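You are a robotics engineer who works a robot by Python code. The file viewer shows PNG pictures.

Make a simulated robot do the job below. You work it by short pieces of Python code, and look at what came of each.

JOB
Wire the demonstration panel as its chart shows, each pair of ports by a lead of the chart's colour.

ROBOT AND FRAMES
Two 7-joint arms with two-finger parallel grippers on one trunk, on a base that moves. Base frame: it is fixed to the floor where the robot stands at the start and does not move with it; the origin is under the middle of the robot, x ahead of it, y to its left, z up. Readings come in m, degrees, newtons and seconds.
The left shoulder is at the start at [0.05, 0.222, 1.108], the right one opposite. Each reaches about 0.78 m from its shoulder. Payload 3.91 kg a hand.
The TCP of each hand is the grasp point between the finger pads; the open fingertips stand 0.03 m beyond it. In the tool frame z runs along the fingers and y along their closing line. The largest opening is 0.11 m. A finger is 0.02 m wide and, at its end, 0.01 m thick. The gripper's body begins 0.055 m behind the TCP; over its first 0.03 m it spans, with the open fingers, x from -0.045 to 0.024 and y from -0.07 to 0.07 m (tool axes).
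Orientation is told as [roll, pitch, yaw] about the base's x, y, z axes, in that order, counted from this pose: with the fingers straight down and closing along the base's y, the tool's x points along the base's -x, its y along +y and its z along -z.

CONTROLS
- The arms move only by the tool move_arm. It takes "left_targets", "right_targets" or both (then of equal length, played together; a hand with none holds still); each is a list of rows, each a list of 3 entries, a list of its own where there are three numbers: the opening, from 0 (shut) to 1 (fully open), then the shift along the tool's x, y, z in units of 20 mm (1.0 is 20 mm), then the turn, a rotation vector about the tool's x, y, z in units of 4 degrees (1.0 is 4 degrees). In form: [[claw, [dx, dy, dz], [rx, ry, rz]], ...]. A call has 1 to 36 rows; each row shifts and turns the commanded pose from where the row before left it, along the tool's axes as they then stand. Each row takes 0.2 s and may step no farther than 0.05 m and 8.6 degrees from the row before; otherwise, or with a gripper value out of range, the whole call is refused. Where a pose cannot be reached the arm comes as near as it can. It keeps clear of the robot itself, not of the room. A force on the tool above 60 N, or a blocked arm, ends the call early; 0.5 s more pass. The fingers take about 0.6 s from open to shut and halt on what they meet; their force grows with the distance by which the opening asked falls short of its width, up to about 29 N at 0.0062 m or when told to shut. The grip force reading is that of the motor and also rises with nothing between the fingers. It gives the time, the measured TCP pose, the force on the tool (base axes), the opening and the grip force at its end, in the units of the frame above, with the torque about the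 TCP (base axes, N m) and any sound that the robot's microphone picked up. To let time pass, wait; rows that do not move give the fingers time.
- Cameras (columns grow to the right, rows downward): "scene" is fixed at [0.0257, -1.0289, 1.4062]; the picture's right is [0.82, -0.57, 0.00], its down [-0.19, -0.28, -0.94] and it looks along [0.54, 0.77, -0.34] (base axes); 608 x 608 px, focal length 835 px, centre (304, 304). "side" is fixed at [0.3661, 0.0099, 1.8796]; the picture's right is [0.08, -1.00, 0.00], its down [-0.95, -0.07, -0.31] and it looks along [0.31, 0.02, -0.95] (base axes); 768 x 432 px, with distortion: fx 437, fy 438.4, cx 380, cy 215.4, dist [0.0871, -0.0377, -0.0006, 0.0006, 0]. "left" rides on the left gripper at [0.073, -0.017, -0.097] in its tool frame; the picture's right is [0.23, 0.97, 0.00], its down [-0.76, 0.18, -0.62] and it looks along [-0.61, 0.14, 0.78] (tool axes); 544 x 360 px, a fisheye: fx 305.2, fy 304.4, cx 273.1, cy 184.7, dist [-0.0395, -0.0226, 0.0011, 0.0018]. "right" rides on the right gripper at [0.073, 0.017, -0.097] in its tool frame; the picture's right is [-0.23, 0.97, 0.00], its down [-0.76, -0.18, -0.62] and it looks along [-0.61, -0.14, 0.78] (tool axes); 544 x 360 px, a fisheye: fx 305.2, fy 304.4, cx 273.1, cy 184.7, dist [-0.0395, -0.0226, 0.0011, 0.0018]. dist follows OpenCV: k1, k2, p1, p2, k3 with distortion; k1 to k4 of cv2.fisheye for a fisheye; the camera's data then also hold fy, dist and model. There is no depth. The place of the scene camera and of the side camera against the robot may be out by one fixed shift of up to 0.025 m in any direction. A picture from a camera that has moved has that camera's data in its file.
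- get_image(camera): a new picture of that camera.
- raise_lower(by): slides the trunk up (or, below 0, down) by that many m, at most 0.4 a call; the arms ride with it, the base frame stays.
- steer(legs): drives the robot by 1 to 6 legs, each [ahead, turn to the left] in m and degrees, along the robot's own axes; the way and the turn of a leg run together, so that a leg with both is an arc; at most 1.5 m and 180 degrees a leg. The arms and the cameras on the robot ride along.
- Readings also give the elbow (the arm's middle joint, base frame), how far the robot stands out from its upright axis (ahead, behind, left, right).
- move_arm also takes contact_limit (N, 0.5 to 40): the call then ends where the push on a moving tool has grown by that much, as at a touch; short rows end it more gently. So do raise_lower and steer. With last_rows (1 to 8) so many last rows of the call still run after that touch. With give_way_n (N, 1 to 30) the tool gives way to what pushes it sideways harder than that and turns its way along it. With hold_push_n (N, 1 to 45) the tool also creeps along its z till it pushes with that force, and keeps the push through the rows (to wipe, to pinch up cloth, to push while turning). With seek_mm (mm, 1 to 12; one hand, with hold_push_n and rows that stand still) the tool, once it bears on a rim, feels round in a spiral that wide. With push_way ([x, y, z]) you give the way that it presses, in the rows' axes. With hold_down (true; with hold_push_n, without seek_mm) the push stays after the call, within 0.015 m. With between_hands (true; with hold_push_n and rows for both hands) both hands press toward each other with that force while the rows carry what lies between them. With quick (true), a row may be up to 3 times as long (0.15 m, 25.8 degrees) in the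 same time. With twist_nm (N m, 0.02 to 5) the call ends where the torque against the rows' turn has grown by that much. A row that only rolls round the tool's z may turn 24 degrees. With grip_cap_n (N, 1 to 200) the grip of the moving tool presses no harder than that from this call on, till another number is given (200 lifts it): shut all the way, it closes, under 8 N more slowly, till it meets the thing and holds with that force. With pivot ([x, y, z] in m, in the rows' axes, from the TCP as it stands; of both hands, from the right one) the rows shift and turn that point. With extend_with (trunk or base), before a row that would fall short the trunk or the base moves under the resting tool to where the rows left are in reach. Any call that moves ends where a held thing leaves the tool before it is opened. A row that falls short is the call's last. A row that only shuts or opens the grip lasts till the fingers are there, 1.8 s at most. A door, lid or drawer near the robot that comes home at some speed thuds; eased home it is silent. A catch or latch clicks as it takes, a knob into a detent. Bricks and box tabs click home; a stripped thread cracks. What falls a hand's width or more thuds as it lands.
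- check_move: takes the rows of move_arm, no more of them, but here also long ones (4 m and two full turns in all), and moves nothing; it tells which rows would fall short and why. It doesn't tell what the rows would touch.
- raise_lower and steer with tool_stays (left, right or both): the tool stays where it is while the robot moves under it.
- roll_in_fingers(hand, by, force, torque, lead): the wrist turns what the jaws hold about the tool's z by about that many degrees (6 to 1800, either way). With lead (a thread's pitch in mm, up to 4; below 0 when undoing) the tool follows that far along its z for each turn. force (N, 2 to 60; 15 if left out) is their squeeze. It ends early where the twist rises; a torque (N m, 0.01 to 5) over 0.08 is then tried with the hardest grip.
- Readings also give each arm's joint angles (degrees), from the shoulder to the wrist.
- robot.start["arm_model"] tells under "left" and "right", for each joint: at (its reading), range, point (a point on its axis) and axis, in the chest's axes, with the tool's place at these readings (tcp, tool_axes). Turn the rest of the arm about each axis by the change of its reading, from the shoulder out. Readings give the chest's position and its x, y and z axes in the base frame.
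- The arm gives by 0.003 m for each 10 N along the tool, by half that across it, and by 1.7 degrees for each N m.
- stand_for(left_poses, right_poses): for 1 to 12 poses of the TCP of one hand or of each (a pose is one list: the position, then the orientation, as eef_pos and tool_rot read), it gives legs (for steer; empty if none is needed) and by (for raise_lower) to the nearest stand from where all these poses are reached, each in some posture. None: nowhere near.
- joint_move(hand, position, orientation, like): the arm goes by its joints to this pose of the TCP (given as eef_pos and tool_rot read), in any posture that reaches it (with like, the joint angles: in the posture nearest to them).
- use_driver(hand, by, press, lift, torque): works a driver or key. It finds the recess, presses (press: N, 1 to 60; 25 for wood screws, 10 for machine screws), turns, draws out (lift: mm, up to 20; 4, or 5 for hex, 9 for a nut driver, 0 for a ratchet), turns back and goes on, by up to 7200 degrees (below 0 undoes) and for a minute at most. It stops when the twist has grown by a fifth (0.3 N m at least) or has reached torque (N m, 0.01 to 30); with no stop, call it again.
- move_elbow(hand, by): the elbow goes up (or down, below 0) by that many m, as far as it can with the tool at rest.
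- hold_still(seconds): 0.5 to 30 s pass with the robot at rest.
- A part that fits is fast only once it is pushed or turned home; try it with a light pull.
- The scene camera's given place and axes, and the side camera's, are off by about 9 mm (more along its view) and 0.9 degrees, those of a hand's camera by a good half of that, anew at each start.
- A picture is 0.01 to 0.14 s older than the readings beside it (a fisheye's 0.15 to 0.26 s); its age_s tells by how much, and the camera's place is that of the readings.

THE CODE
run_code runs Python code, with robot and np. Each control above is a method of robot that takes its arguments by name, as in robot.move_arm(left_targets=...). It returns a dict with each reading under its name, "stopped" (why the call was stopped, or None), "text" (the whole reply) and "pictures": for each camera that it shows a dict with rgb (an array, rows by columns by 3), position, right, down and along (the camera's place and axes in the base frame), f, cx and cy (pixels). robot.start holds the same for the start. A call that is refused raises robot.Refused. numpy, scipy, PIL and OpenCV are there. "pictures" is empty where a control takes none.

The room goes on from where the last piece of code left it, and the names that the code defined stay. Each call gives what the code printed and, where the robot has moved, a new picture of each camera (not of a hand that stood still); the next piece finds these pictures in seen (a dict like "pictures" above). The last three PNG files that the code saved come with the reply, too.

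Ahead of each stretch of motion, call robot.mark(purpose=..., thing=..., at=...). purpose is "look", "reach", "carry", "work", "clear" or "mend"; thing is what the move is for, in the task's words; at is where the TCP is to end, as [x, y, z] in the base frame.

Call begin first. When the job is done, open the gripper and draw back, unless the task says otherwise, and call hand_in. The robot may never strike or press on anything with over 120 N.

Request:
begin()

```text
The code runs in /workdir/runs/start0.
t: 0.0
left_eef_pos: [0.3837, 0.1271, 1.176]
left_tool_rot: [0.0, 0.0, 0.1]
left_contact_force: [-0.7, 0.3, 0.5]
left_wrist_torque: [0.03, -0.02, 0.01]
left_opening: 0.11
left_grip_force: 0.0
left_joint angles: [117.8, 31.8, -76.4, 93.0, -62.4, 115.2, -109.5]
left_elbow: [0.2817, 0.3612, 1.2369]
right_eef_pos: [0.3577, -0.1858, 1.1837]
right_tool_rot: [0.0, 0.1, -0.1]
right_contact_force: [-0.5, -0.7, 0.2]
right_wrist_torque: [-0.01, 0.01, 0.03]
right_opening: 0.1096
right_grip_force: 0.0
right_joint angles: [124.5, 43.4, -81.8, 99.7, -57.2, 115.2, -114.2]
right_elbow: [0.2384, -0.4141, 1.2409]
trunk travel left (down, up): [-0.35, 0.132]
robot x, y, heading: [0.0002, -0.0036, 0.1]
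stands out: [0.428, 0.293, 0.43, 0.477]
chest position: [-0.0, 0.0013, 1.108]
chest axes: [[1.0, 0.0, 0.0], [0.0, 1.0, 0.0], [0.0, 0.0, 1.0]]
at 0 s; pictures: scene, right, left, side
```

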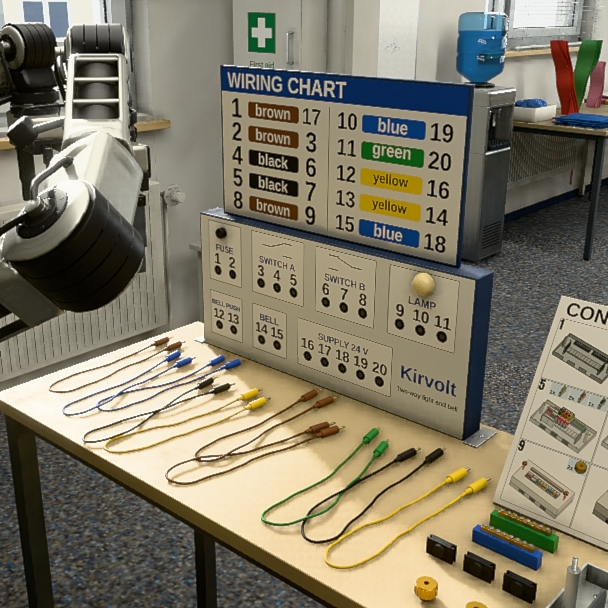

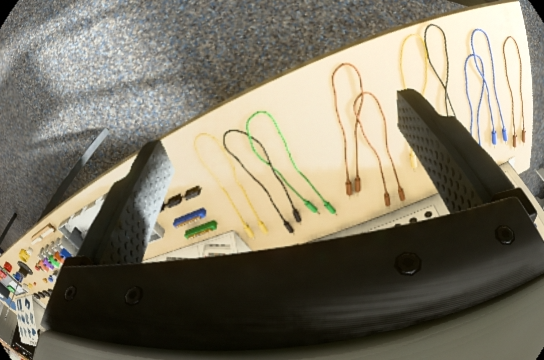

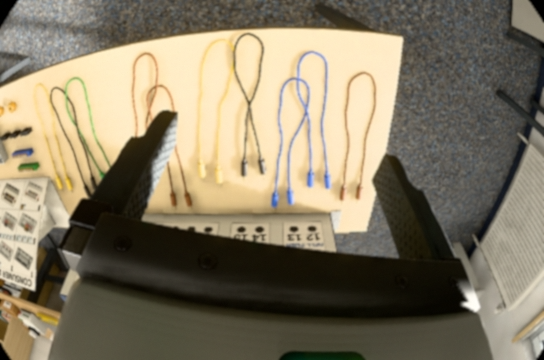

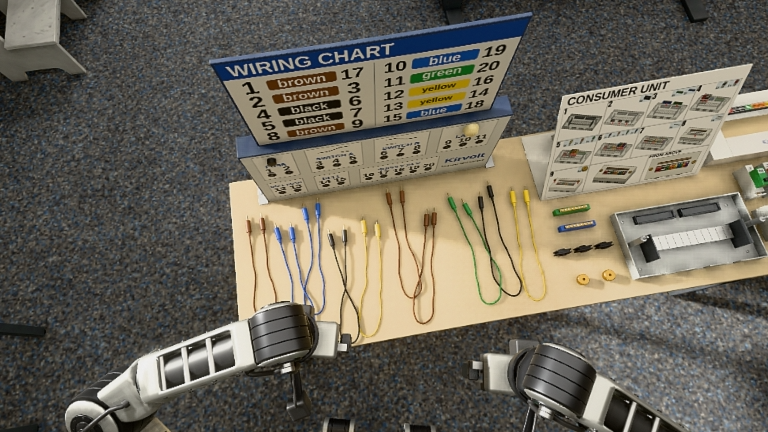

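```python
import numpy as np, cv2, json
from PIL import Image
print(robot.start.keys())
for k,v in robot.start['pictures'].items():
    print(k,{a:(b if a!='rgb' else b.shape) for a,b in v.items()})
print(robot.start['arm_model'])
print([m for m in dir(robot) if not m.startswith('_')])
def crop(img,box,s,name):
    x0,y0,x1,y1=box
    c=img[y0:y1,x0:x1]
    c=cv2.resize(c,None,fx=s,fy=s,interpolation=cv2.INTER_CUBIC)
    Image.fromarray(c).save(name)
P=robot.start['pictures']
crop(P['scene']['rgb'],(190,50,510,460),3,'a.png')
crop(P['scene']['rgb'],(30,320,510,590),3,'b.png')
crop(P['side']['rgb'],(210,0,570,360),4,'c.png')
```

```text
dict_keys(['stopped', 'text', 't', 'left_eef_pos', 'left_tool_rot', 'left_contact_force', 'left_wrist_torque', 'left_opening', 'left_grip_force', 'left_joint angles', 'left_elbow', 'right_eef_pos', 'right_tool_rot', 'right_contact_force', 'right_wrist_torque', 'right_opening', 'right_grip_force', 'right_joint angles', 'right_elbow', 'trunk travel left (down, up)', 'robot x, y, heading', 'stands out', 'chest position', 'chest axes', 'pictures', 'arm_model'])
scene {'position': array([ 0.0257, -1.0289,  1.4062]), 'right': array([ 0.8214, -0.5703,  0.    ]), 'down': array([-0.1918, -0.2762, -0.9418]), 'along': array([ 0.5371,  0.7736, -0.3363]), 'f': 835.2, 'cx': 304.0, 'cy': 304.0, 'age_s': 0.105, 'rgb': (608, 608, 3)}
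right {'position': array([ 0.2853, -0.1678,  1.2795]), 'right': array([ 2.273e-01,  9.739e-01, -4.000e-04]), 'down': array([ 0.761 , -0.1774,  0.624 ]), 'along': array([ 0.6076, -0.1422, -0.7814]), 'f': 305.2, 'cx': 273.1, 'cy': 184.7, 'fy': 304.4, 'dist': array([-0.0395, -0.0226,  0.0011,  0.0018]), 'model': 'fisheye', 'age_s': 0.201, 'rgb': (360, 544, 3)}
left {'position': array([0.3112, 0.109 , 1.2722]), 'right': array([-2.287e-01,  9.735e-01, -2.000e-04]), 'down': array([0.7618, 0.1791, 0.6226]), 'along': array([ 0.6061,  0.1423, -0.7826]), 'f': 305.2, 'cx': 273.1, 'cy': 184.7, 'fy': 304.4, 'dist': array([-0.0395, -0.0226,  0.0011,  0.0018]), 'model': 'fisheye', 'age_s': 0.224, 'rgb': (360, 544, 3)}
side {'position': array([0.3661, 0.0099, 1.8796]), 'right': array([ 0.0772, -0.997 ,  0.    ]), 'down': array([-0.9466, -0.0733, -0.3139]), 'along': array([ 0.313 ,  0.0242, -0.9495]), 'f': 437.0, 'cx': 380.0, 'cy': 215.4, 'fy': 438.4, 'dist': array([ 0.0871, -0.0377, -0.0006,  0.0006,  0.    ]), 'model': 'radial', 'age_s': 0.087, 'rgb': (432, 768, 3)}
{'left': {'at': [117.81, 31.76, -76.39, 92.98, -62.38, 115.16, -109.51], 'range': [[-66.0, 170.0], [-23.0, 147.0], [-147.0, 147.0], [2.0, 144.0], [-164.0, 164.0], [-115.0, 115.0], [-172.0, 172.0]], 'point': [[0.05, 0.1578, 0.0], [0.05, 0.2222, 0.0], [0.1171, 0.2692, 0.0354], [0.2807, 0.3624, 0.127], [0.324, 0.2935, 0.1746], [0.3834, 0.1265, 0.258], [0.3834, 0.1265, 0.203]], 'axis': [[0.0, -1.0, 0.0], [-0.4666, 0.0, 0.8845], [-0.752, -0.5264, -0.3967], [0.5631, -0.2001, -0.8018], [-0.3032, 0.8525, -0.4257], [0.9422, 0.335, -0.0001], [-0.0001, 0.0006, 1.0]], 'slides': [False, False, False, False, False, False, False], 'tcp': [0.3834, 0.1264, 0.068], 'tool_axes': [[-1.0, -0.0011, -0.0001], [-0.0011, 1.0, -0.0006], [0.0001, -0.0006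, -1.0]]}, 'right': {'at': [124.47, 43.36, -81.8, 99.75, -57.19, 115.16, -114.21], 'range': [[-66.0, 170.0], [-23.0, 147.0], [-147.0, 147.0], [2.0, 144.0], [-164.0, 164.0], [-115.0, 115.0], [-172.0, 172.0]], 'point': [[0.05, -0.1578, 0.0], [0.05, -0.2222, 0.0], [0.1035, -0.2835, 0.0367], [0.238, -0.4122, 0.1325], [0.2856, -0.3472, 0.1815], [0.3583, -0.1855, 0.2648], [0.3583, -0.1855, 0.2098]], 'axis': [[0.0, -1.0, 0.0], [0.566, 0.0, -0.8244], [0.5994, -0.6865, 0.4115], [-0.6409, -0.1037, 0.7606], [0.3711, 0.8255, 0.4253], [-0.9121, 0.4101, -0.0002], [0.0002, 0.0, -1.0]], 'slides': [False, False, False, False, False, False, False], 'tcp': [0.3583, -0.1855, 0.0748], 'tool_axes': [[-1.0, 0.0, -0.0002], [0.0, 1.0, 0.0], [0.0002, 0.0, -1.0]]}}
['Refused', 'start']
at 0 s; pictures: a.png, b.png, c.png
```

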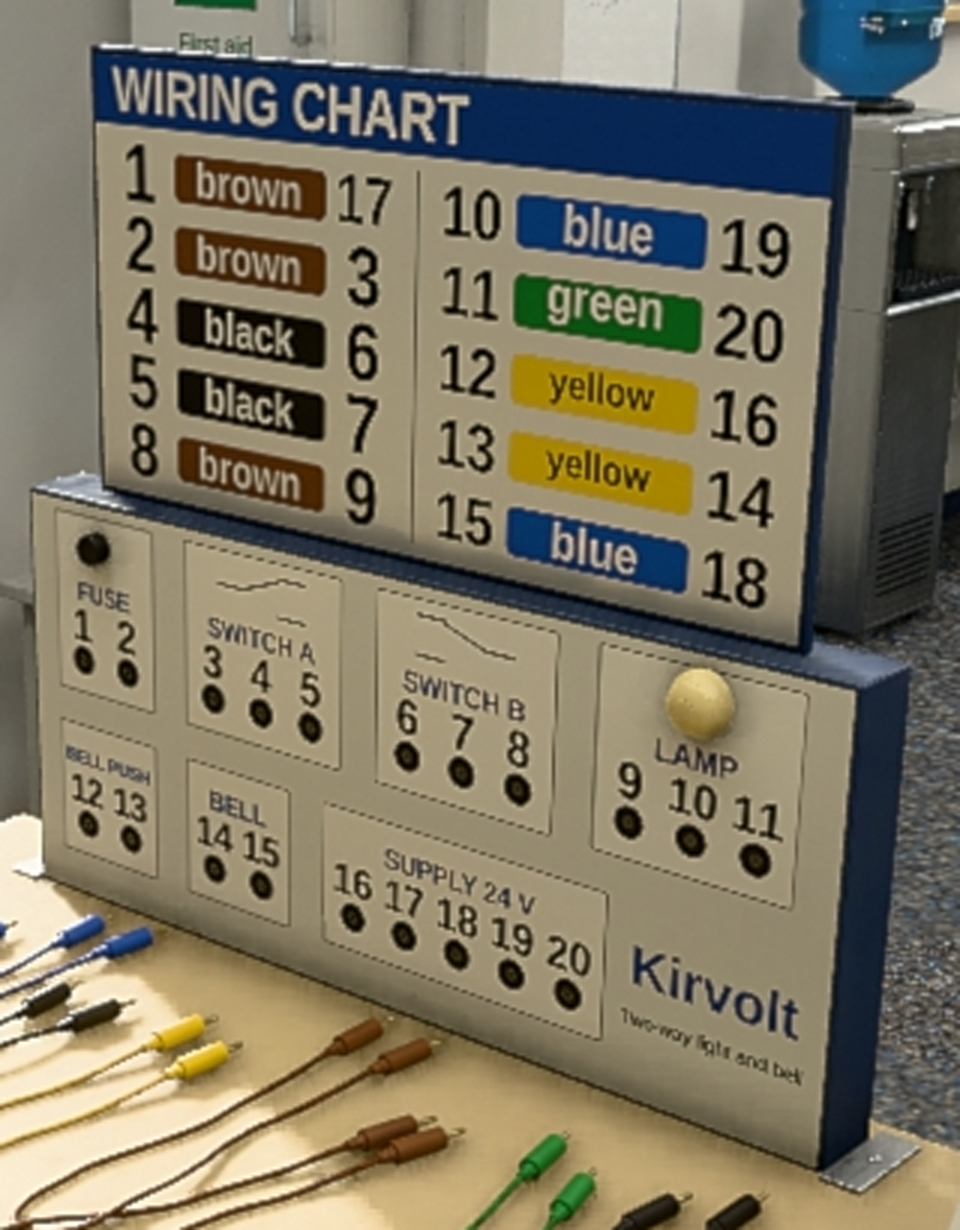

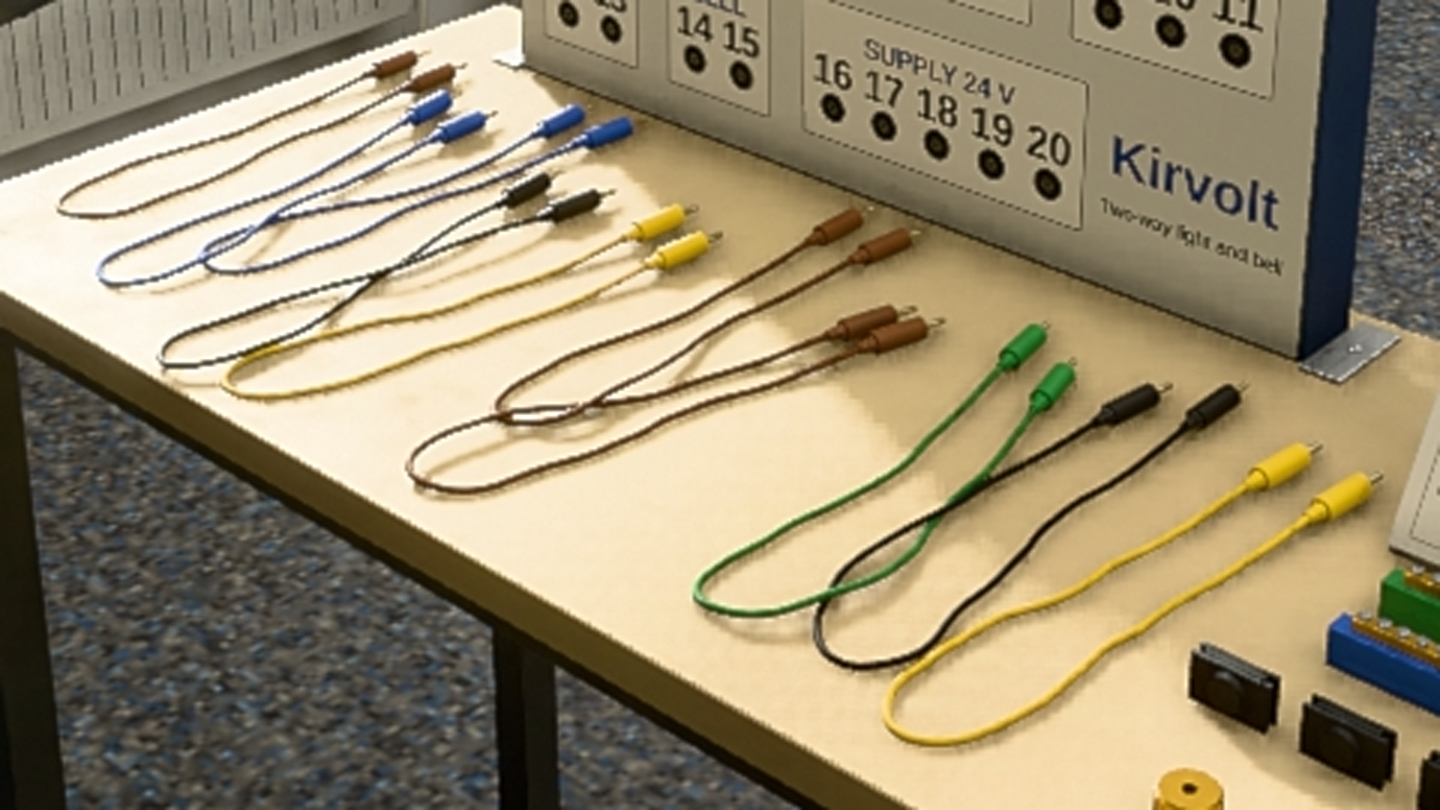

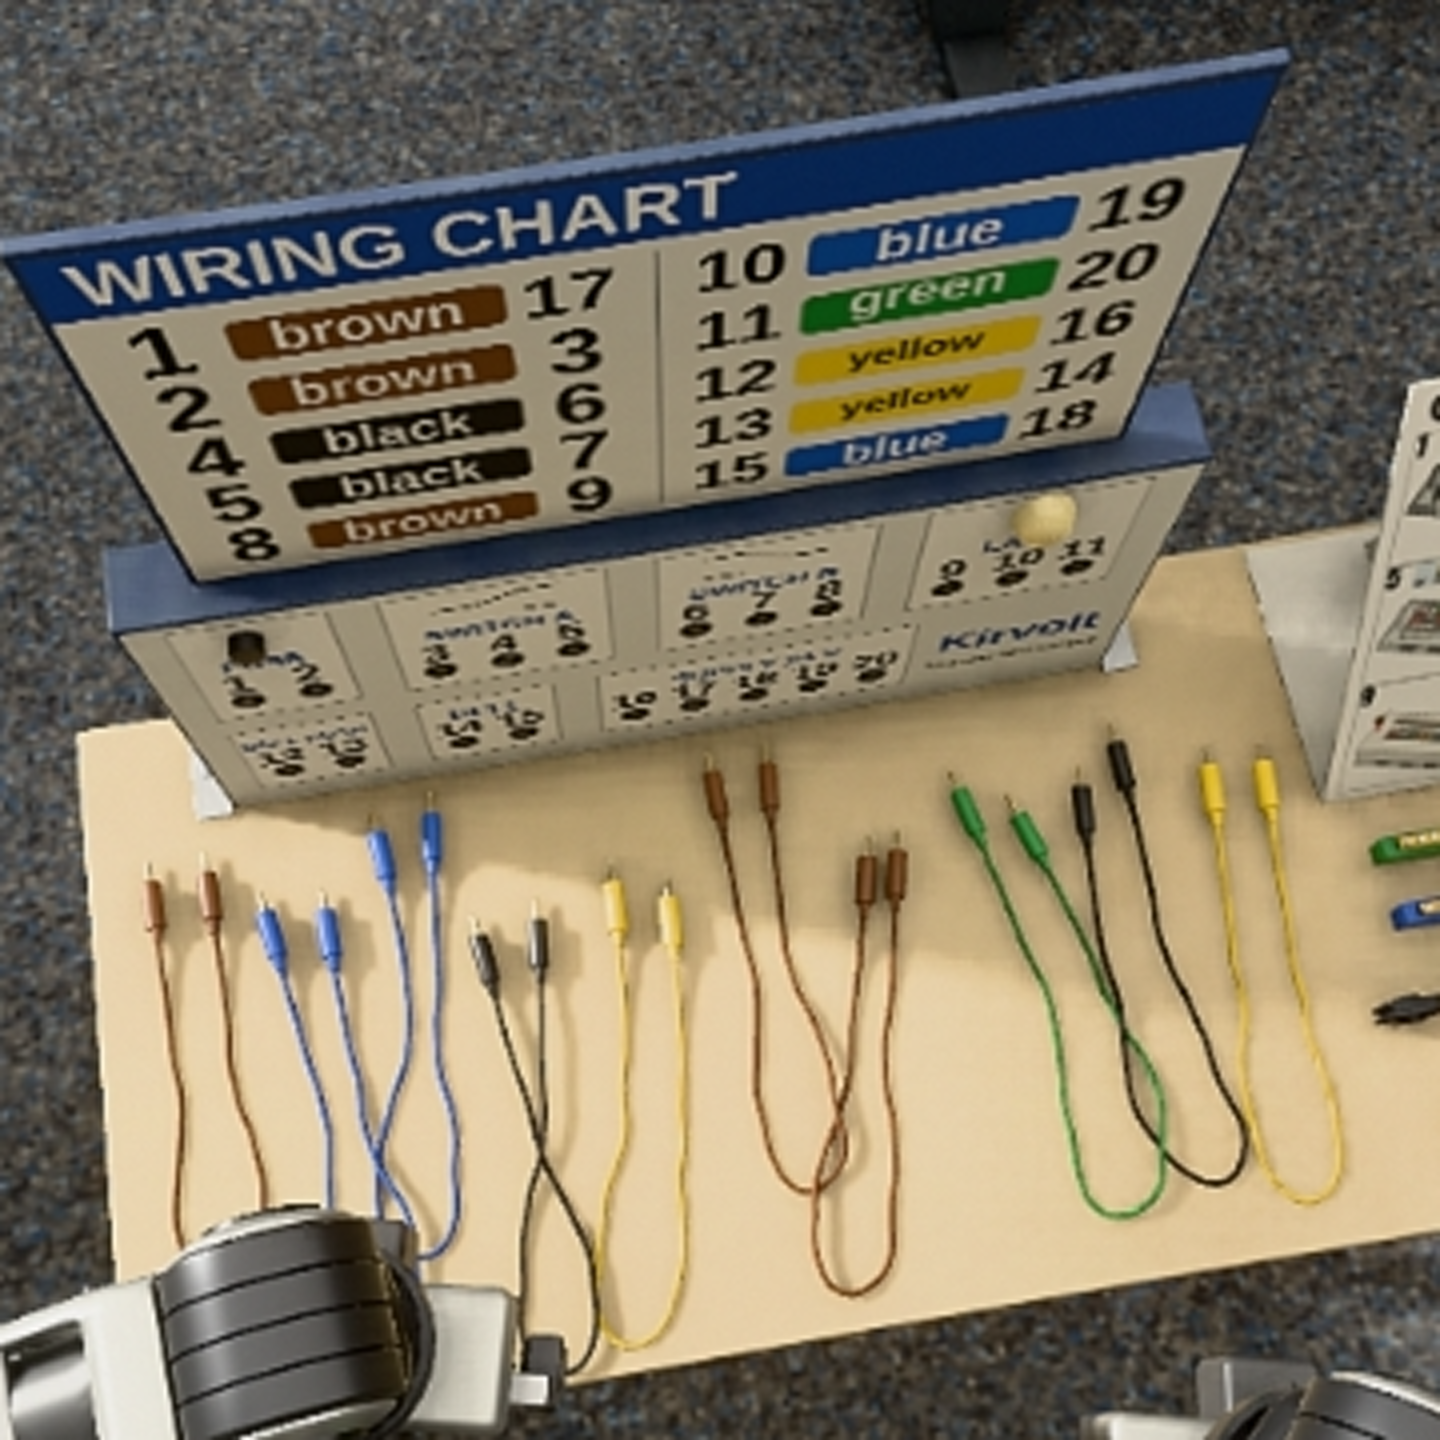

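```python
from scipy.spatial.transform import Rotation as Rot
from scipy.optimize import least_squares
def camR(c): 
    R=np.array([c['right'],c['down'],c['along']],float)
    u,s,vt=np.linalg.svd(R); return u@vt
def proj(c,X):
    X=np.atleast_2d(np.array(X,float)); q=(X-c['position'])@camR(c).T
    m=c.get('model'); fy=c.get('fy',c['f'])
    if m=='fisheye':
        r=np.hypot(q[:,0],q[:,1]); th=np.arctan2(r,q[:,2]); k=c['dist']
        td=th*(1+k[0]*th**2+k[1]*th**4+k[2]*th**6+k[3]*th**8)
        x=q[:,0]/np.maximum(r,1e-12)*td; y=q[:,1]/np.maximum(r,1e-12)*td
    else:
        x=q[:,0]/q[:,2]; y=q[:,1]/q[:,2]
        if m=='radial':
            k1,k2,p1,p2,k3=c['dist']; r2=x*x+y*y; g=1+k1*r2+k2*r2**2+k3*r2**3
            x,y=x*g+2*p1*x*y+p2*(r2+2*x*x), y*g+p1*(r2+2*y*y)+2*p2*x*y
    return np.c_[c['f']*x+c['cx'],fy*y+c['cy']]
def ray(c,uv):
    uv=np.atleast_2d(np.array(uv,float)); fy=c.get('fy',c['f']); m=c.get('model')
    x=(uv[:,0]-c['cx'])/c['f']; y=(uv[:,1]-c['cy'])/fy
    if m=='fisheye':
        td=np.hypot(x,y); th=td.copy(); k=c['dist']
        for _ in range(30):
            th=td/(1+k[0]*th**2+k[1]*th**4+k[2]*th**6+k[3]*th**8)
        s=np.sin(th)/np.maximum(td,1e-12); d=np.c_[x*s,y*s,np.cos(th)]
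    else:
        if m=='radial':
            k1,k2,p1,p2,k3=c['dist']; x0,y0=x.copy(),y.copy()
            for _ in range(30):
                r2=x*x+y*y; g=1+k1*r2+k2*r2**2+k3*r2**3
                x,y=(x0-2*p1*x*y-p2*(r2+2*x*x))/g,(y0-p1*(r2+2*y*y)-2*p2*x*y)/g
        d=np.c_[x,y,np.ones(len(x))]; d/=np.linalg.norm(d,axis=1)[:,None]
    return d@camR(c)
def tri(obs):
    A=np.zeros((3,3));b=np.zeros(3)
    for c,uv in obs:
        d=ray(c,uv)[0]; M=np.eye(3)-np.outer(d,d); A+=M; b+=M@c['position']
    X=np.linalg.solve(A,b)
    return X,[np.round(proj(c,X)[0]-uv,1) for c,uv in obs]
def onz(c,uv,z):
    d=ray(c,uv); t=(z-c['position'][2])/d[:,2]; return c['position']+d*t[:,None]
def gcrop(img,box,s,name,step=10,pts=None):
    x0,y0,x1,y1=box
    c=cv2.resize(np.ascontiguousarray(img[y0:y1,x0:x1]),None,fx=s,fy=s,interpolation=cv2.INTER_CUBIC)
    for x in range((x0//step+1)*step,x1,step):
        X=int((x-x0+.5)*s); cv2.line(c,(X,0),(X,6),(255,0,0),1)
        if (x//step)%2==0: cv2.putText(c,str(x),(X-12,18),cv2.FONT_HERSHEY_SIMPLEX,.4,(255,0,0),1)
    for y in range((y0//step+1)*step,y1,step):
        Y=int((y-y0+.5)*s); cv2.line(c,(0,Y),(6,Y),(255,0,0),1)
        if (y//step)%2==0: cv2.putText(c,str(y),(8,Y+4),cv2.FONT_HERSHEY_SIMPLEX,.4,(255,0,0),1)
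    if pts is not None:
        for p in np.atleast_2d(pts):
            cv2.drawMarker(c,(int((p[0]-x0+.5)*s),int((p[1]-y0+.5)*s)),(255,0,255),cv2.MARKER_CROSS,9,1)
    if name: Image.fromarray(c).save(name)
    return c
gcrop(P['left']['rgb'],(20,20,420,270),4,'a.png')
gcrop(P['right']['rgb'],(170,10,544,260),4,'b.png')
# rough
sc=lambda x,y:np.array([190+x/3-1/3,50+y/3-1/3]); si=lambda x,y:np.array([210+x/4-3/8,y/4-3/8])
ps={1:(84,660),2:(127,674),3:(213,699),4:(261,713),5:(310,728),6:(407,757),7:(461,773),8:(517,790),9:(628,823),10:(690,841),11:(755,861),12:(89,824),13:(131,839),14:(214,869),15:(261,885),16:(352,918),17:(403,935),18:(456,954),19:(510,974),20:(567,994)}
pd={1:(249,700),2:(315,689),3:(441,669),4:(507,659),5:(573,648),6:(696,629),7:(761,618),8:(826,608),9:(947,587),10:(1012,577),11:(1077,566),12:(289,769),13:(348,760),14:(463,741),15:(522,732),16:(635,713),17:(694,703),18:(753,693),19:(812,684),20:(871,675)}
for k in ps:
    print(k,*tri([(P['scene'],sc(*ps[k])),(P['side'],si(*pd[k]))]))
for a,b in [((45,875),(234,810)),((820,1168),(1104,669)),((32,490),(115,634)),((860,688),(1207,462))]:
    print(*tri([(P['scene'],sc(*a)),(P['side'],si(*b))]))
```

```text
1 [0.75114253 0.29319832 0.9404895 ] [array([ 2.2, -0.7]), array([-0.9,  1.6])]
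2 [0.76132935 0.25677689 0.93913404] [array([ 2.4, -0.8]), array([-0.9,  1.7])]
3 [0.77962508 0.18554805 0.93893893] [array([ 2.6, -0.9]), array([-1. ,  1.8])]
4 [0.78924769 0.14778078 0.93869007] [array([ 2.5, -1. ]), array([-1. ,  1.8])]
5 [0.79908654 0.11006528 0.93826103] [array([ 2.8, -1.1]), array([-1.1,  2. ])]
6 [0.81696868 0.03890609 0.9377615 ] [array([ 3. , -1.3]), array([-1.1,  2. ])]
7 [0.82675118 0.00123128 0.93761214] [array([ 3.2, -1.4]), array([-1.2,  2.2])]
8 [ 0.8361826  -0.03668666  0.93726855] [array([ 3.3, -1.6]), array([-1.3,  2.2])]
9 [ 0.85494684 -0.10728024  0.93669045] [array([ 3.7, -1.9]), array([-1.5,  2.4])]
10 [ 0.86410217 -0.14532323  0.9368914 ] [array([ 3.8, -2. ]), array([-1.6,  2.4])]
11 [ 0.87404278 -0.18335246  0.93633048] [array([ 4.1, -2.2]), array([-1.7,  2.6])]
12 [0.75117817 0.29385107 0.83032595] [array([ 2.3, -0.7]), array([-0.8,  1.6])]
13 [0.7607427  0.25737769 0.82960506] [array([ 2.2, -0.7]), array([-0.8,  1.5])]
14 [0.77883534 0.18587144 0.8292505 ] [array([ 2.7, -0.9]), array([-1. ,  1.8])]
15 [0.78852491 0.14852445 0.82896592] [array([ 2.6, -0.9]), array([-0.9,  1.7])]
16 [0.80675653 0.07717206 0.8284706 ] [array([ 3.1, -1.2]), array([-1.1,  2. ])]
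17 [0.81644558 0.03953251 0.82883898] [array([ 3.2, -1.3]), array([-1.1,  2. ])]
18 [0.82642621 0.00183562 0.82831988] [array([ 3.4, -1.4]), array([-1.2,  2.1])]
19 [ 0.83570437 -0.03603158  0.82782898] [array([ 3.6, -1.6]), array([-1.3,  2.2])]
20 [ 0.84517693 -0.074118    0.82764396] [array([ 3.6, -1.6]), array([-1.3,  2.1])]
[0.73903171 0.33800825 0.78243753] [array([ 1.3, -0.4]), array([-0.5,  0.9])]
[ 0.88207414 -0.23489331  0.78173187] [array([ 4., -2.]), array([-1.4,  2.2])]
[0.74150564 0.33703681 1.0416632 ] [array([ 1.6, -0.5]), array([-0.7,  1.3])]
[ 0.88730265 -0.23134001  1.03805461] [array([ 3.2, -2. ]), array([-1.5,  2.1])]
at 0 s; pictures: a.png, b.png
```

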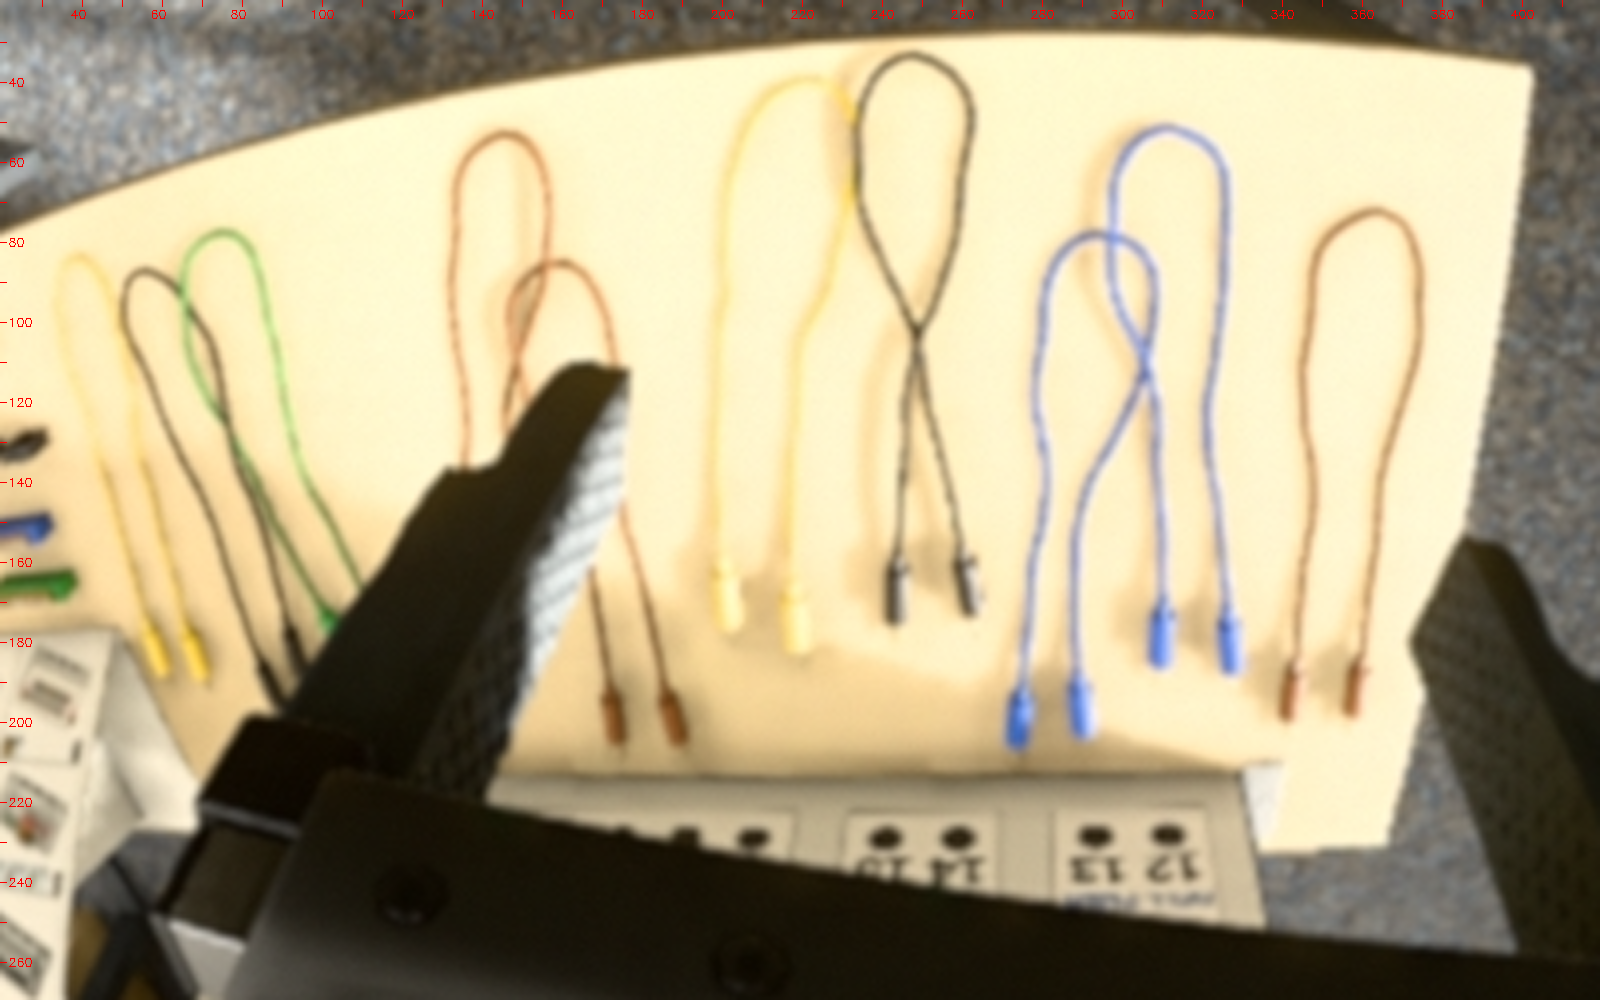

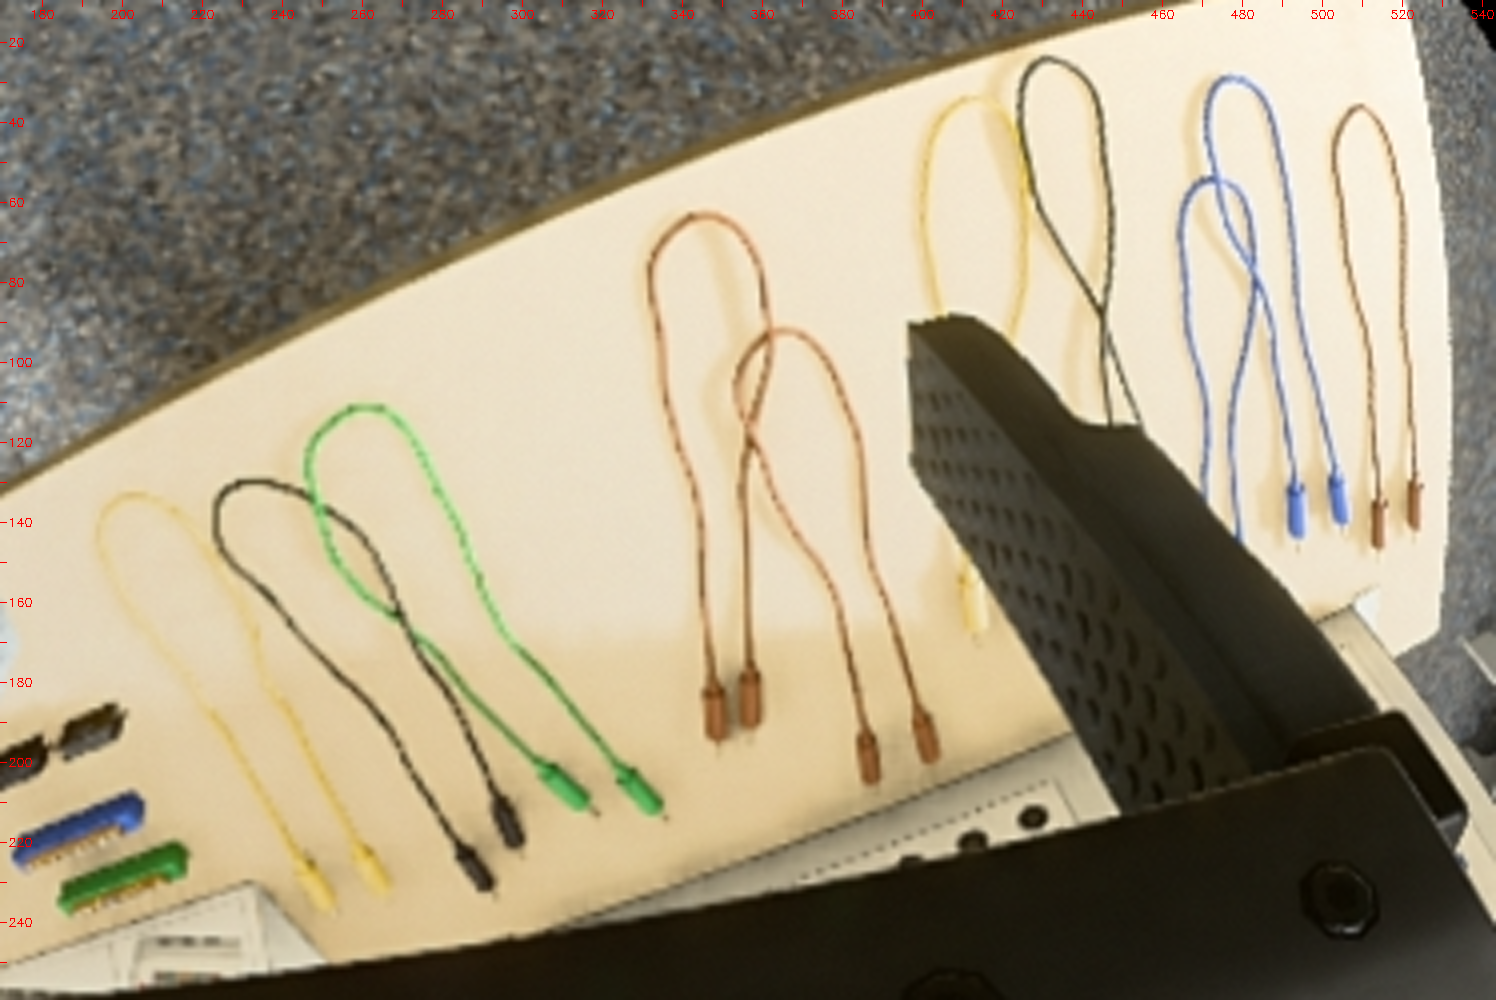

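```python
def avgpic(cam,n=6):
    ims=[]
    for i in range(n):
        r=robot.get_image(camera=cam); c=r['pictures'][cam]; ims.append(c['rgb'].astype(np.float32))
    c=dict(c); c['rgb']=np.clip(np.mean(ims,0)+.5,0,255).astype(np.uint8); c['sd']=float(np.std(ims,0).mean()); return c
A0={k:avgpic(k) for k in ['scene','side','left','right']}
for k in A0: print(k,A0[k]['sd'],A0[k]['position'],A0[k]['along'])
def blob(img,uv,r):
    g=img.astype(float).mean(2); uv=np.array(uv,float)
    for _ in range(4):
        x0,y0=int(round(uv[0])),int(round(uv[1])); R_=int(max(r))+2
        ys,xs=np.mgrid[y0-R_:y0+R_+1,x0-R_:x0+R_+1]; p=g[ys,xs]
        m=((xs-uv[0])/r[0])**2+((ys-uv[1])/r[1])**2<=1
        bg=np.percentile(p,85); lo=np.percentile(p[m],15)
        w=np.clip((bg*.85-p)/(bg*.85-lo-15),0,1)*m
        uv=np.array([(w*xs).sum(),(w*ys).sum()])/w.sum()
    return uv
obs=[]
for k in ps:
    obs.append(('scene',('P',k),blob(A0['scene']['rgb'],sc(*ps[k]),(5.6,5.8))))
    obs.append(('side',('P',k),blob(A0['side']['rgb'],si(*pd[k]),(4.6,2.4))))
le=lambda x,y:np.array([20+x/4-3/8,20+y/4-3/8]); ri=lambda x,y:np.array([170+x/4-3/8,10+y/4-3/8])
for k,p in {12:(1167,835),13:(1095,836),14:(958,838),15:(885,838),16:(752,838)}.items(): obs.append(('left',('P',k),blob(A0['left']['rgb'],le(*p),(5.5,3.8))))
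for k,p in {16:(1033,818)}.items(): obs.append(('right',('P',k),blob(A0['right']['rgb'],ri(*p),(5.,4.))))
gcrop(A0['scene']['rgb'],(140,325,300,420),9,'a.png')
gcrop(A0['scene']['rgb'],(285,380,500,505),7,'b.png')
gcrop(A0['side']['rgb'],(235,170,545,260),5,'c.png',pts=[o[2] for o in obs if o[0]=='side'])
```

```text
scene 0.6594541072845459 [ 0.0257 -1.0289  1.4062] [ 0.5371  0.7736 -0.3363]
side 0.6627750992774963 [0.3661 0.0099 1.8796] [ 0.313   0.0242 -0.9495]
left 3.9260382652282715 [0.3112 0.109  1.2722] [ 0.6061  0.1423 -0.7826]
right 3.8382680416107178 [ 0.2853 -0.1678  1.2795] [ 0.6076 -0.1422 -0.7814]
at 0 s; pictures: a.png, b.png, c.png
```

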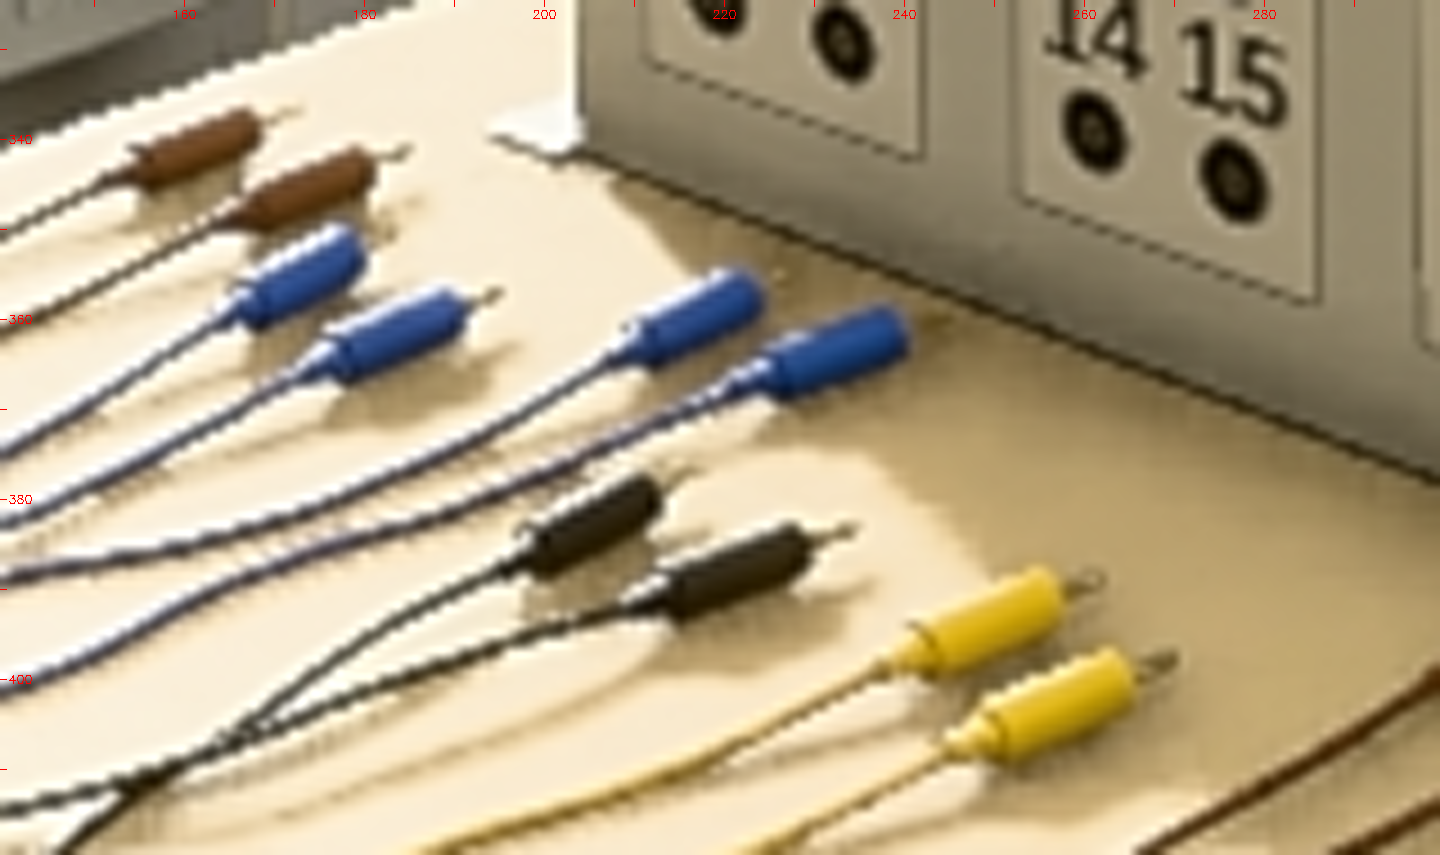

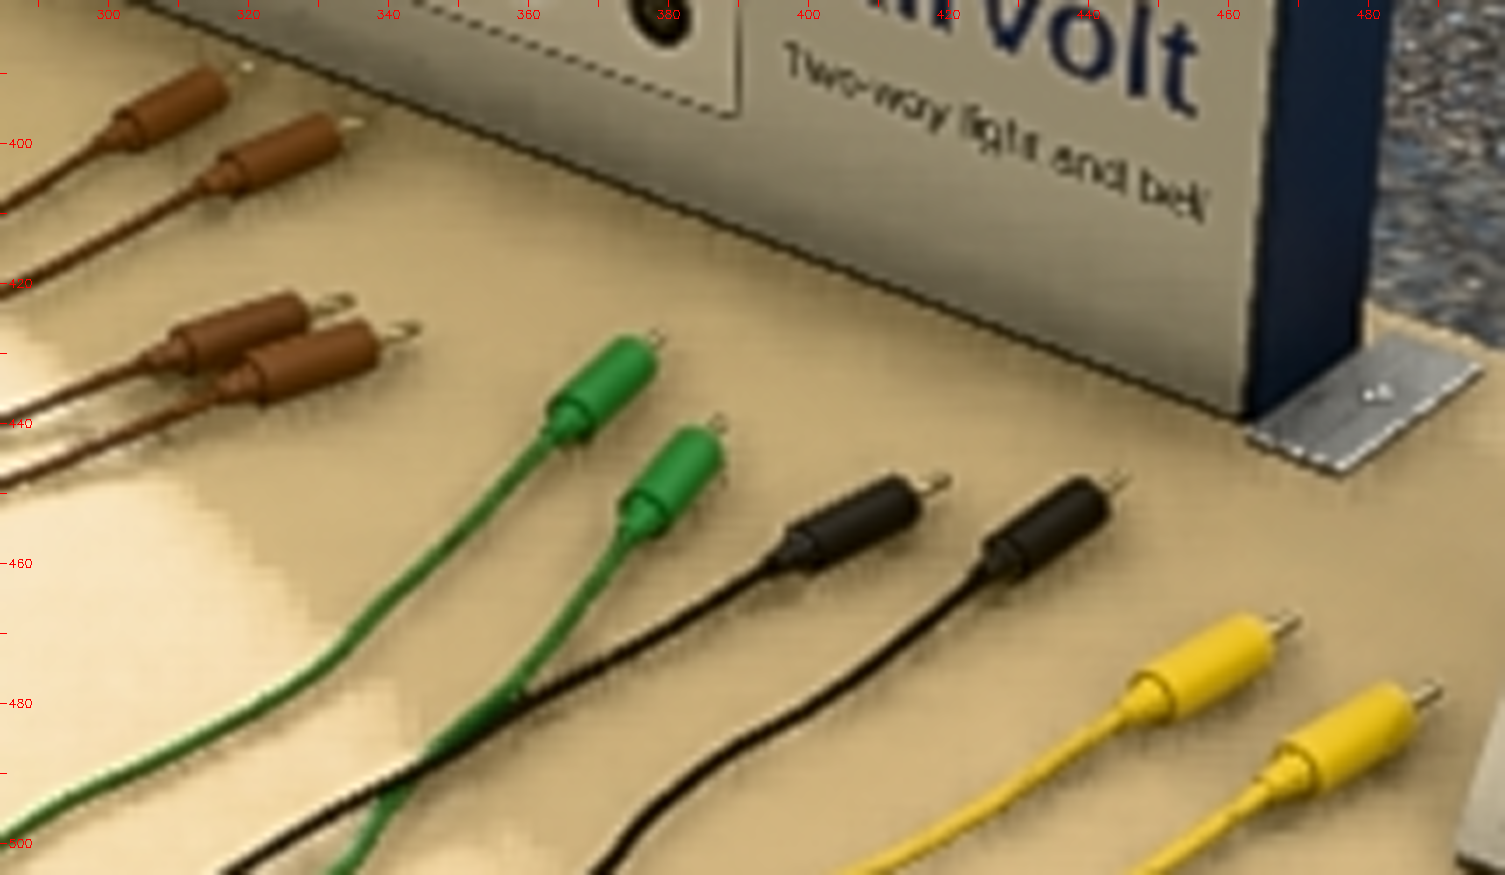

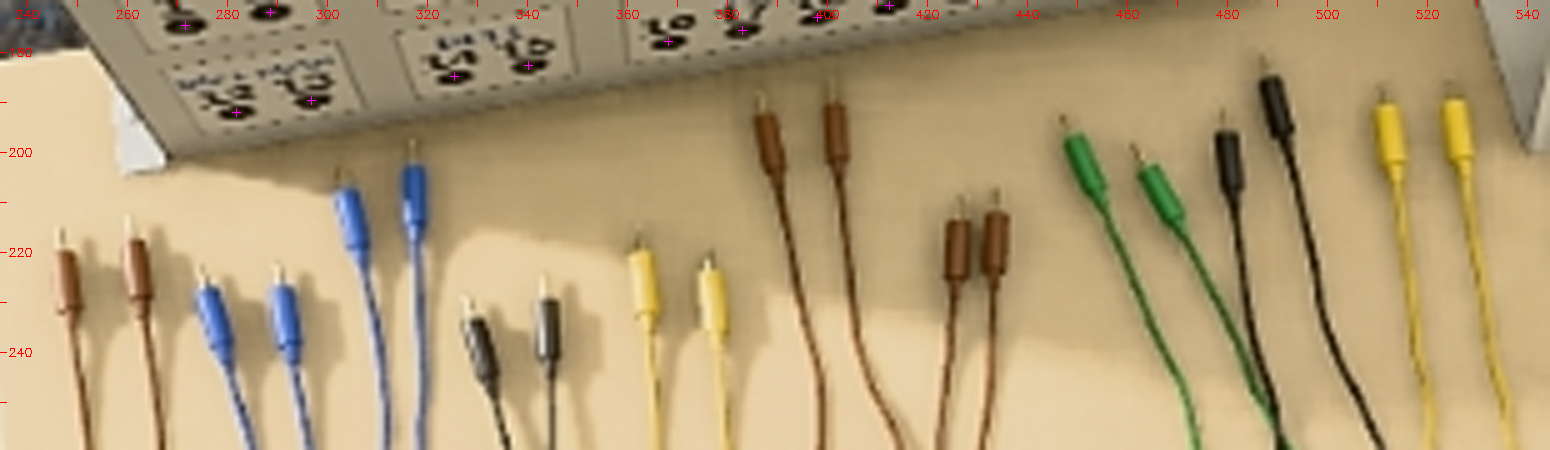

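```python
def cv_(box,s): return lambda x,y:np.array([box[0]+x/s-.5+.5/s,box[1]+y/s-.5+.5/s])
sa=cv_((140,325),9); sb=cv_((285,380),7); sd_=cv_((235,170),5)
for n,p in dict(A1=(197,148),A2=(310,188),B1=(302,277),B2=(398,335),C1=(697,317),C2=(836,352),D1=(592,524),D2=(739,570),E1=(988,620),E2=(1060,705)).items(): obs.append(('scene',('G',n),sa(*p)))
for n,p in dict(F1=(172,105),F2=(280,153),G1=(240,332),G2=(312,362),H1=(601,388),H2=(671,479),I1=(853,521),I2=(1048,526),J1=(1203,668),J2=(1347,737)).items(): obs.append(('scene',('G',n),sb(*p)))
for n,p in dict(A1=(67,281),A2=(137,270),B1=(214,320),B2=(286,317),C1=(351,220),C2=(414,198),D1=(481,350),D2=(548,328),E1=(644,283),E2=(713,300),F1=(769,145),F2=(836,133),G1=(958,250),G2=(996,242),H1=(1085,166),H2=(1160,195),I1=(1228,162),I2=(1276,106),J1=(1390,134),J2=(1458,129)).items(): obs.append(('side',('G',n),sd_(*p)))
for n,p in dict(A1=(1353,692),A2=(1290,697),B1=(1230,645),B2=(1161,638),C1=(1080,708),C2=(1019,720),D1=(966,587),D2=(896,596),E1=(795,622),E2=(728,602),F1=(674,718),F2=(613,718),J1=(196,658),J2=(155,654)).items(): obs.append(('left',('G',n),le(*p)))
for n,p in dict(A1=(1414,505),A2=(1378,524),B1=(1339,499),B2=(1296,510),E2=(974,600),F1=(927,737),F2=(868,758),G1=(750,699),G2=(715,714),H1=(639,791),H2=(565,788),I1=(507,823),I2=(476,869),J1=(373,869),J2=(314,885)).items(): obs.append(('right',('G',n),ri(*p)))
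obs+= [('scene',('X','tc'),np.array([199.5,321.6]))][:0]
obs+= [('side',('X','tc'),si(76,731)),('left',('X','tc'),le(1385,843)),('left',('X','tn'),le(1534,67)),('side',('X','pl'),si(234,810)),('scene',('X','pl'),sa(580,150)),('left',('X','pl'),le(1243,769))]
obs=[o for o in obs if o[1]!=('X','tn')]
names=[a+b for a in 'ABCDEFGHIJ' for b in '12']
cams=['scene','side','left','right']
def corr(c,d):
    # d: rotation vec (camera axes), shift (camera axes)
    R=camR(c); R2=Rot.from_rotvec(d[:3]).as_matrix().T@R
    c=dict(c); c['position']=c['position']+d[3:6]@R; c['right'],c['down'],c['along']=R2; return c
grp={1:(0,0),2:(0,1),3:(1,0),4:(1,1),5:(1,2),6:(2,0),7:(2,1),8:(2,2),9:(3,0),10:(3,1),11:(3,2),12:(4,0),13:(4,1),14:(5,0),15:(5,1),16:(6,0),17:(6,1),18:(6,2),19:(6,3),20:(6,4)}
gi={1:0,2:0,3:1,4:1,5:1,6:2,7:2,8:2,9:3,10:3,11:3,12:0,13:0,14:1,15:1,16:2,17:2,18:2,19:2,20:2}
def ports_of(p):
    ox,oy,yaw,zl,dz,pit,gap=p; out={}
    for k in range(1,21):
        i=k-1 if k<12 else k-12
        s=i*pit+gi[k]*gap
        out[k]=np.array([ox+s*np.sin(yaw),oy-s*np.cos(yaw),zl+(dz if k<12 else 0)])
    return out
def unpack(x):
    C={k:corr(A0[k],x[6*i:6*i+6]) for i,k in enumerate(cams)}
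    pts={('P',k):v for k,v in ports_of(x[24:31]).items()}
    for i,n in enumerate(names): pts[('G',n)]=np.array([x[32+2*i],x[33+2*i],x[31]])
    pts[('X','tc')]=x[72:75]; pts[('X','pl')]=x[75:78]
    return C,pts
def res(x):
    C,pts=unpack(x); r=[]
    for c,k,uv in obs: r+=list((proj(C[c],pts[k])[0]-uv)/(.2 if k[0]=='P' else .35 if k[0]=='G' else .6))
    for i,k in enumerate(cams):
        r+=list(x[6*i:6*i+3]/np.radians(.55 if i<2 else .3)); r+=list(x[6*i+3:6*i+6]/(.012 if i<2 else .003))
    return np.array(r)
x0=np.r_[np.zeros(24),.75,.29,.245,.828,.11,.038,.035,.787,np.concatenate([onz(A0['side'],[o[2] for o in obs if o[0]=='side' and o[1]==('G',n)][0],.787)[0,:2] for n in names]),.8,.44,.78,.74,.338,.78]
S=least_squares(res,x0,loss='soft_l1'); x=S.x; C0,pts0=unpack(x)
np.set_printoptions(precision=4,suppress=True,linewidth=160)
sig=np.sqrt(np.diag(np.linalg.inv(S.jac.T@S.jac)))
print(np.sqrt(np.mean(S.fun**2)))
for i,k in enumerate(cams): print(k,np.degrees(x[6*i:6*i+3]),x[6*i+3:6*i+6])
print(x[24:32],np.degrees(x[26]),sig[24:32],x[72:])
yaw=x[26]; nrm=np.array([np.cos(yaw),np.sin(yaw),0]); lft=np.array([-np.sin(yaw),np.cos(yaw),0]); O=pts0[('P',12)].copy(); O[2]=0
for k,v in pts0.items(): print(k,v,np.round([(v-O)@nrm*1e3,(v-O)@lft*1e3],1))
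xba=x.copy()
```

```text
0.6753675956704189
scene [-0.4788  0.1697 -0.446 ] [ 0.0001 -0.0119 -0.0128]
side [-0.184   0.1556  0.1719] [-0.0043  0.0034  0.0001]
left [ 0.1433 -0.204   0.2213] [-0.0006 -0.0029 -0.0053]
right [-0.2713  0.0907 -0.1852] [0.003  0.0018 0.0162]
[0.75   0.2936 0.2494 0.8261 0.1111 0.0392 0.0342 0.7811] 14.2902057573318 [0.0084 0.005  0.0042 0.0096 0.0014 0.0005 0.0005 0.0101] [0.7872 0.4558 0.7692 0.7382 0.339  0.777 ]
('P', 1) [0.75   0.2936 0.9371] [0. 0.]
('P', 2) [0.7596 0.2556 0.9371] [ -0.  -39.2]
('P', 3) [0.7777 0.1844 0.9371] [   0.  -112.6]
('P', 4) [0.7874 0.1465 0.9371] [   0.  -151.8]
('P', 5) [0.7971 0.1085 0.9371] [  -0. -191.]
('P', 6) [0.8152 0.0373 0.9371] [  -0.  -264.4]
('P', 7) [ 0.8249 -0.0006  0.9371] [   0.  -303.6]
('P', 8) [ 0.8346 -0.0386  0.9371] [   0.  -342.8]
('P', 9) [ 0.8527 -0.1098  0.9371] [  -0.  -416.2]
('P', 10) [ 0.8624 -0.1478  0.9371] [   0.  -455.4]
('P', 11) [ 0.872  -0.1857  0.9371] [   0.  -494.6]
('P', 12) [0.75   0.2936 0.8261] [0. 0.]
('P', 13) [0.7596 0.2556 0.8261] [ -0.  -39.2]
('P', 14) [0.7777 0.1844 0.8261] [   0.  -112.6]
('P', 15) [0.7874 0.1465 0.8261] [   0.  -151.8]
('P', 16) [0.8055 0.0753 0.8261] [  -0.  -225.2]
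('P', 17) [0.8152 0.0373 0.8261] [  -0.  -264.4]
('P', 18) [ 0.8249 -0.0006  0.8261] [   0.  -303.6]
('P', 19) [ 0.8346 -0.0386  0.8261] [   0.  -342.8]
('P', 20) [ 0.8442 -0.0766  0.8261] [  -0. -382.]
('G', 'A1') [0.6663 0.3786 0.7811] [-60.  103.1]
('G', 'A2') [0.6761 0.3441 0.7811] [-59.1  67.2]
('G', 'B1') [0.6523 0.3006 0.7811] [-92.9  31. ]
('G', 'B2') [0.6559 0.2638 0.7811] [-98.5  -5.6]
('G', 'C1') [0.7113 0.2362 0.7811] [-51.7 -46. ]
('G', 'C2') [0.7264 0.2055 0.7811] [-44.5 -79.5]
('G', 'D1') [0.6462 0.1608 0.7811] [-133.3 -103. ]
('G', 'D2') [0.6601 0.1276 0.7811] [-128.1 -138.7]
('G', 'E1') [0.6878 0.08   0.7811] [-112.9 -191.6]
('G', 'E2') [0.6814 0.0437 0.7811] [-128.1 -225.2]
('G', 'F1') [0.7701 0.0199 0.7811] [ -48.  -270.2]
('G', 'F2') [ 0.7782 -0.0157  0.7811] [ -49.  -306.6]
('G', 'G1') [ 0.7181 -0.0832  0.7811] [-123.9 -357.2]
('G', 'G2') [ 0.7238 -0.103   0.7811] [-123.2 -377.8]
('G', 'H1') [ 0.77   -0.1489  0.7811] [ -89.8 -433.7]
('G', 'H2') [ 0.7571 -0.1888  0.7811] [-112.1 -469.2]
('G', 'I1') [ 0.7778 -0.2245  0.7811] [-100.9 -508.9]
('G', 'I2') [ 0.8112 -0.2493  0.7811] [ -74.6 -541.2]
('G', 'J1') [ 0.7992 -0.3083  0.7811] [-100.9 -595.4]
('G', 'J2') [ 0.8041 -0.3444  0.7811] [-105.  -631.6]
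('X', 'tc') [0.7872 0.4558 0.7692] [ 76.1 148. ]
('X', 'pl') [0.7382 0.339  0.777 ] [-0.2 46.9]
at 0 s; pictures: none, as the robot has not moved
```

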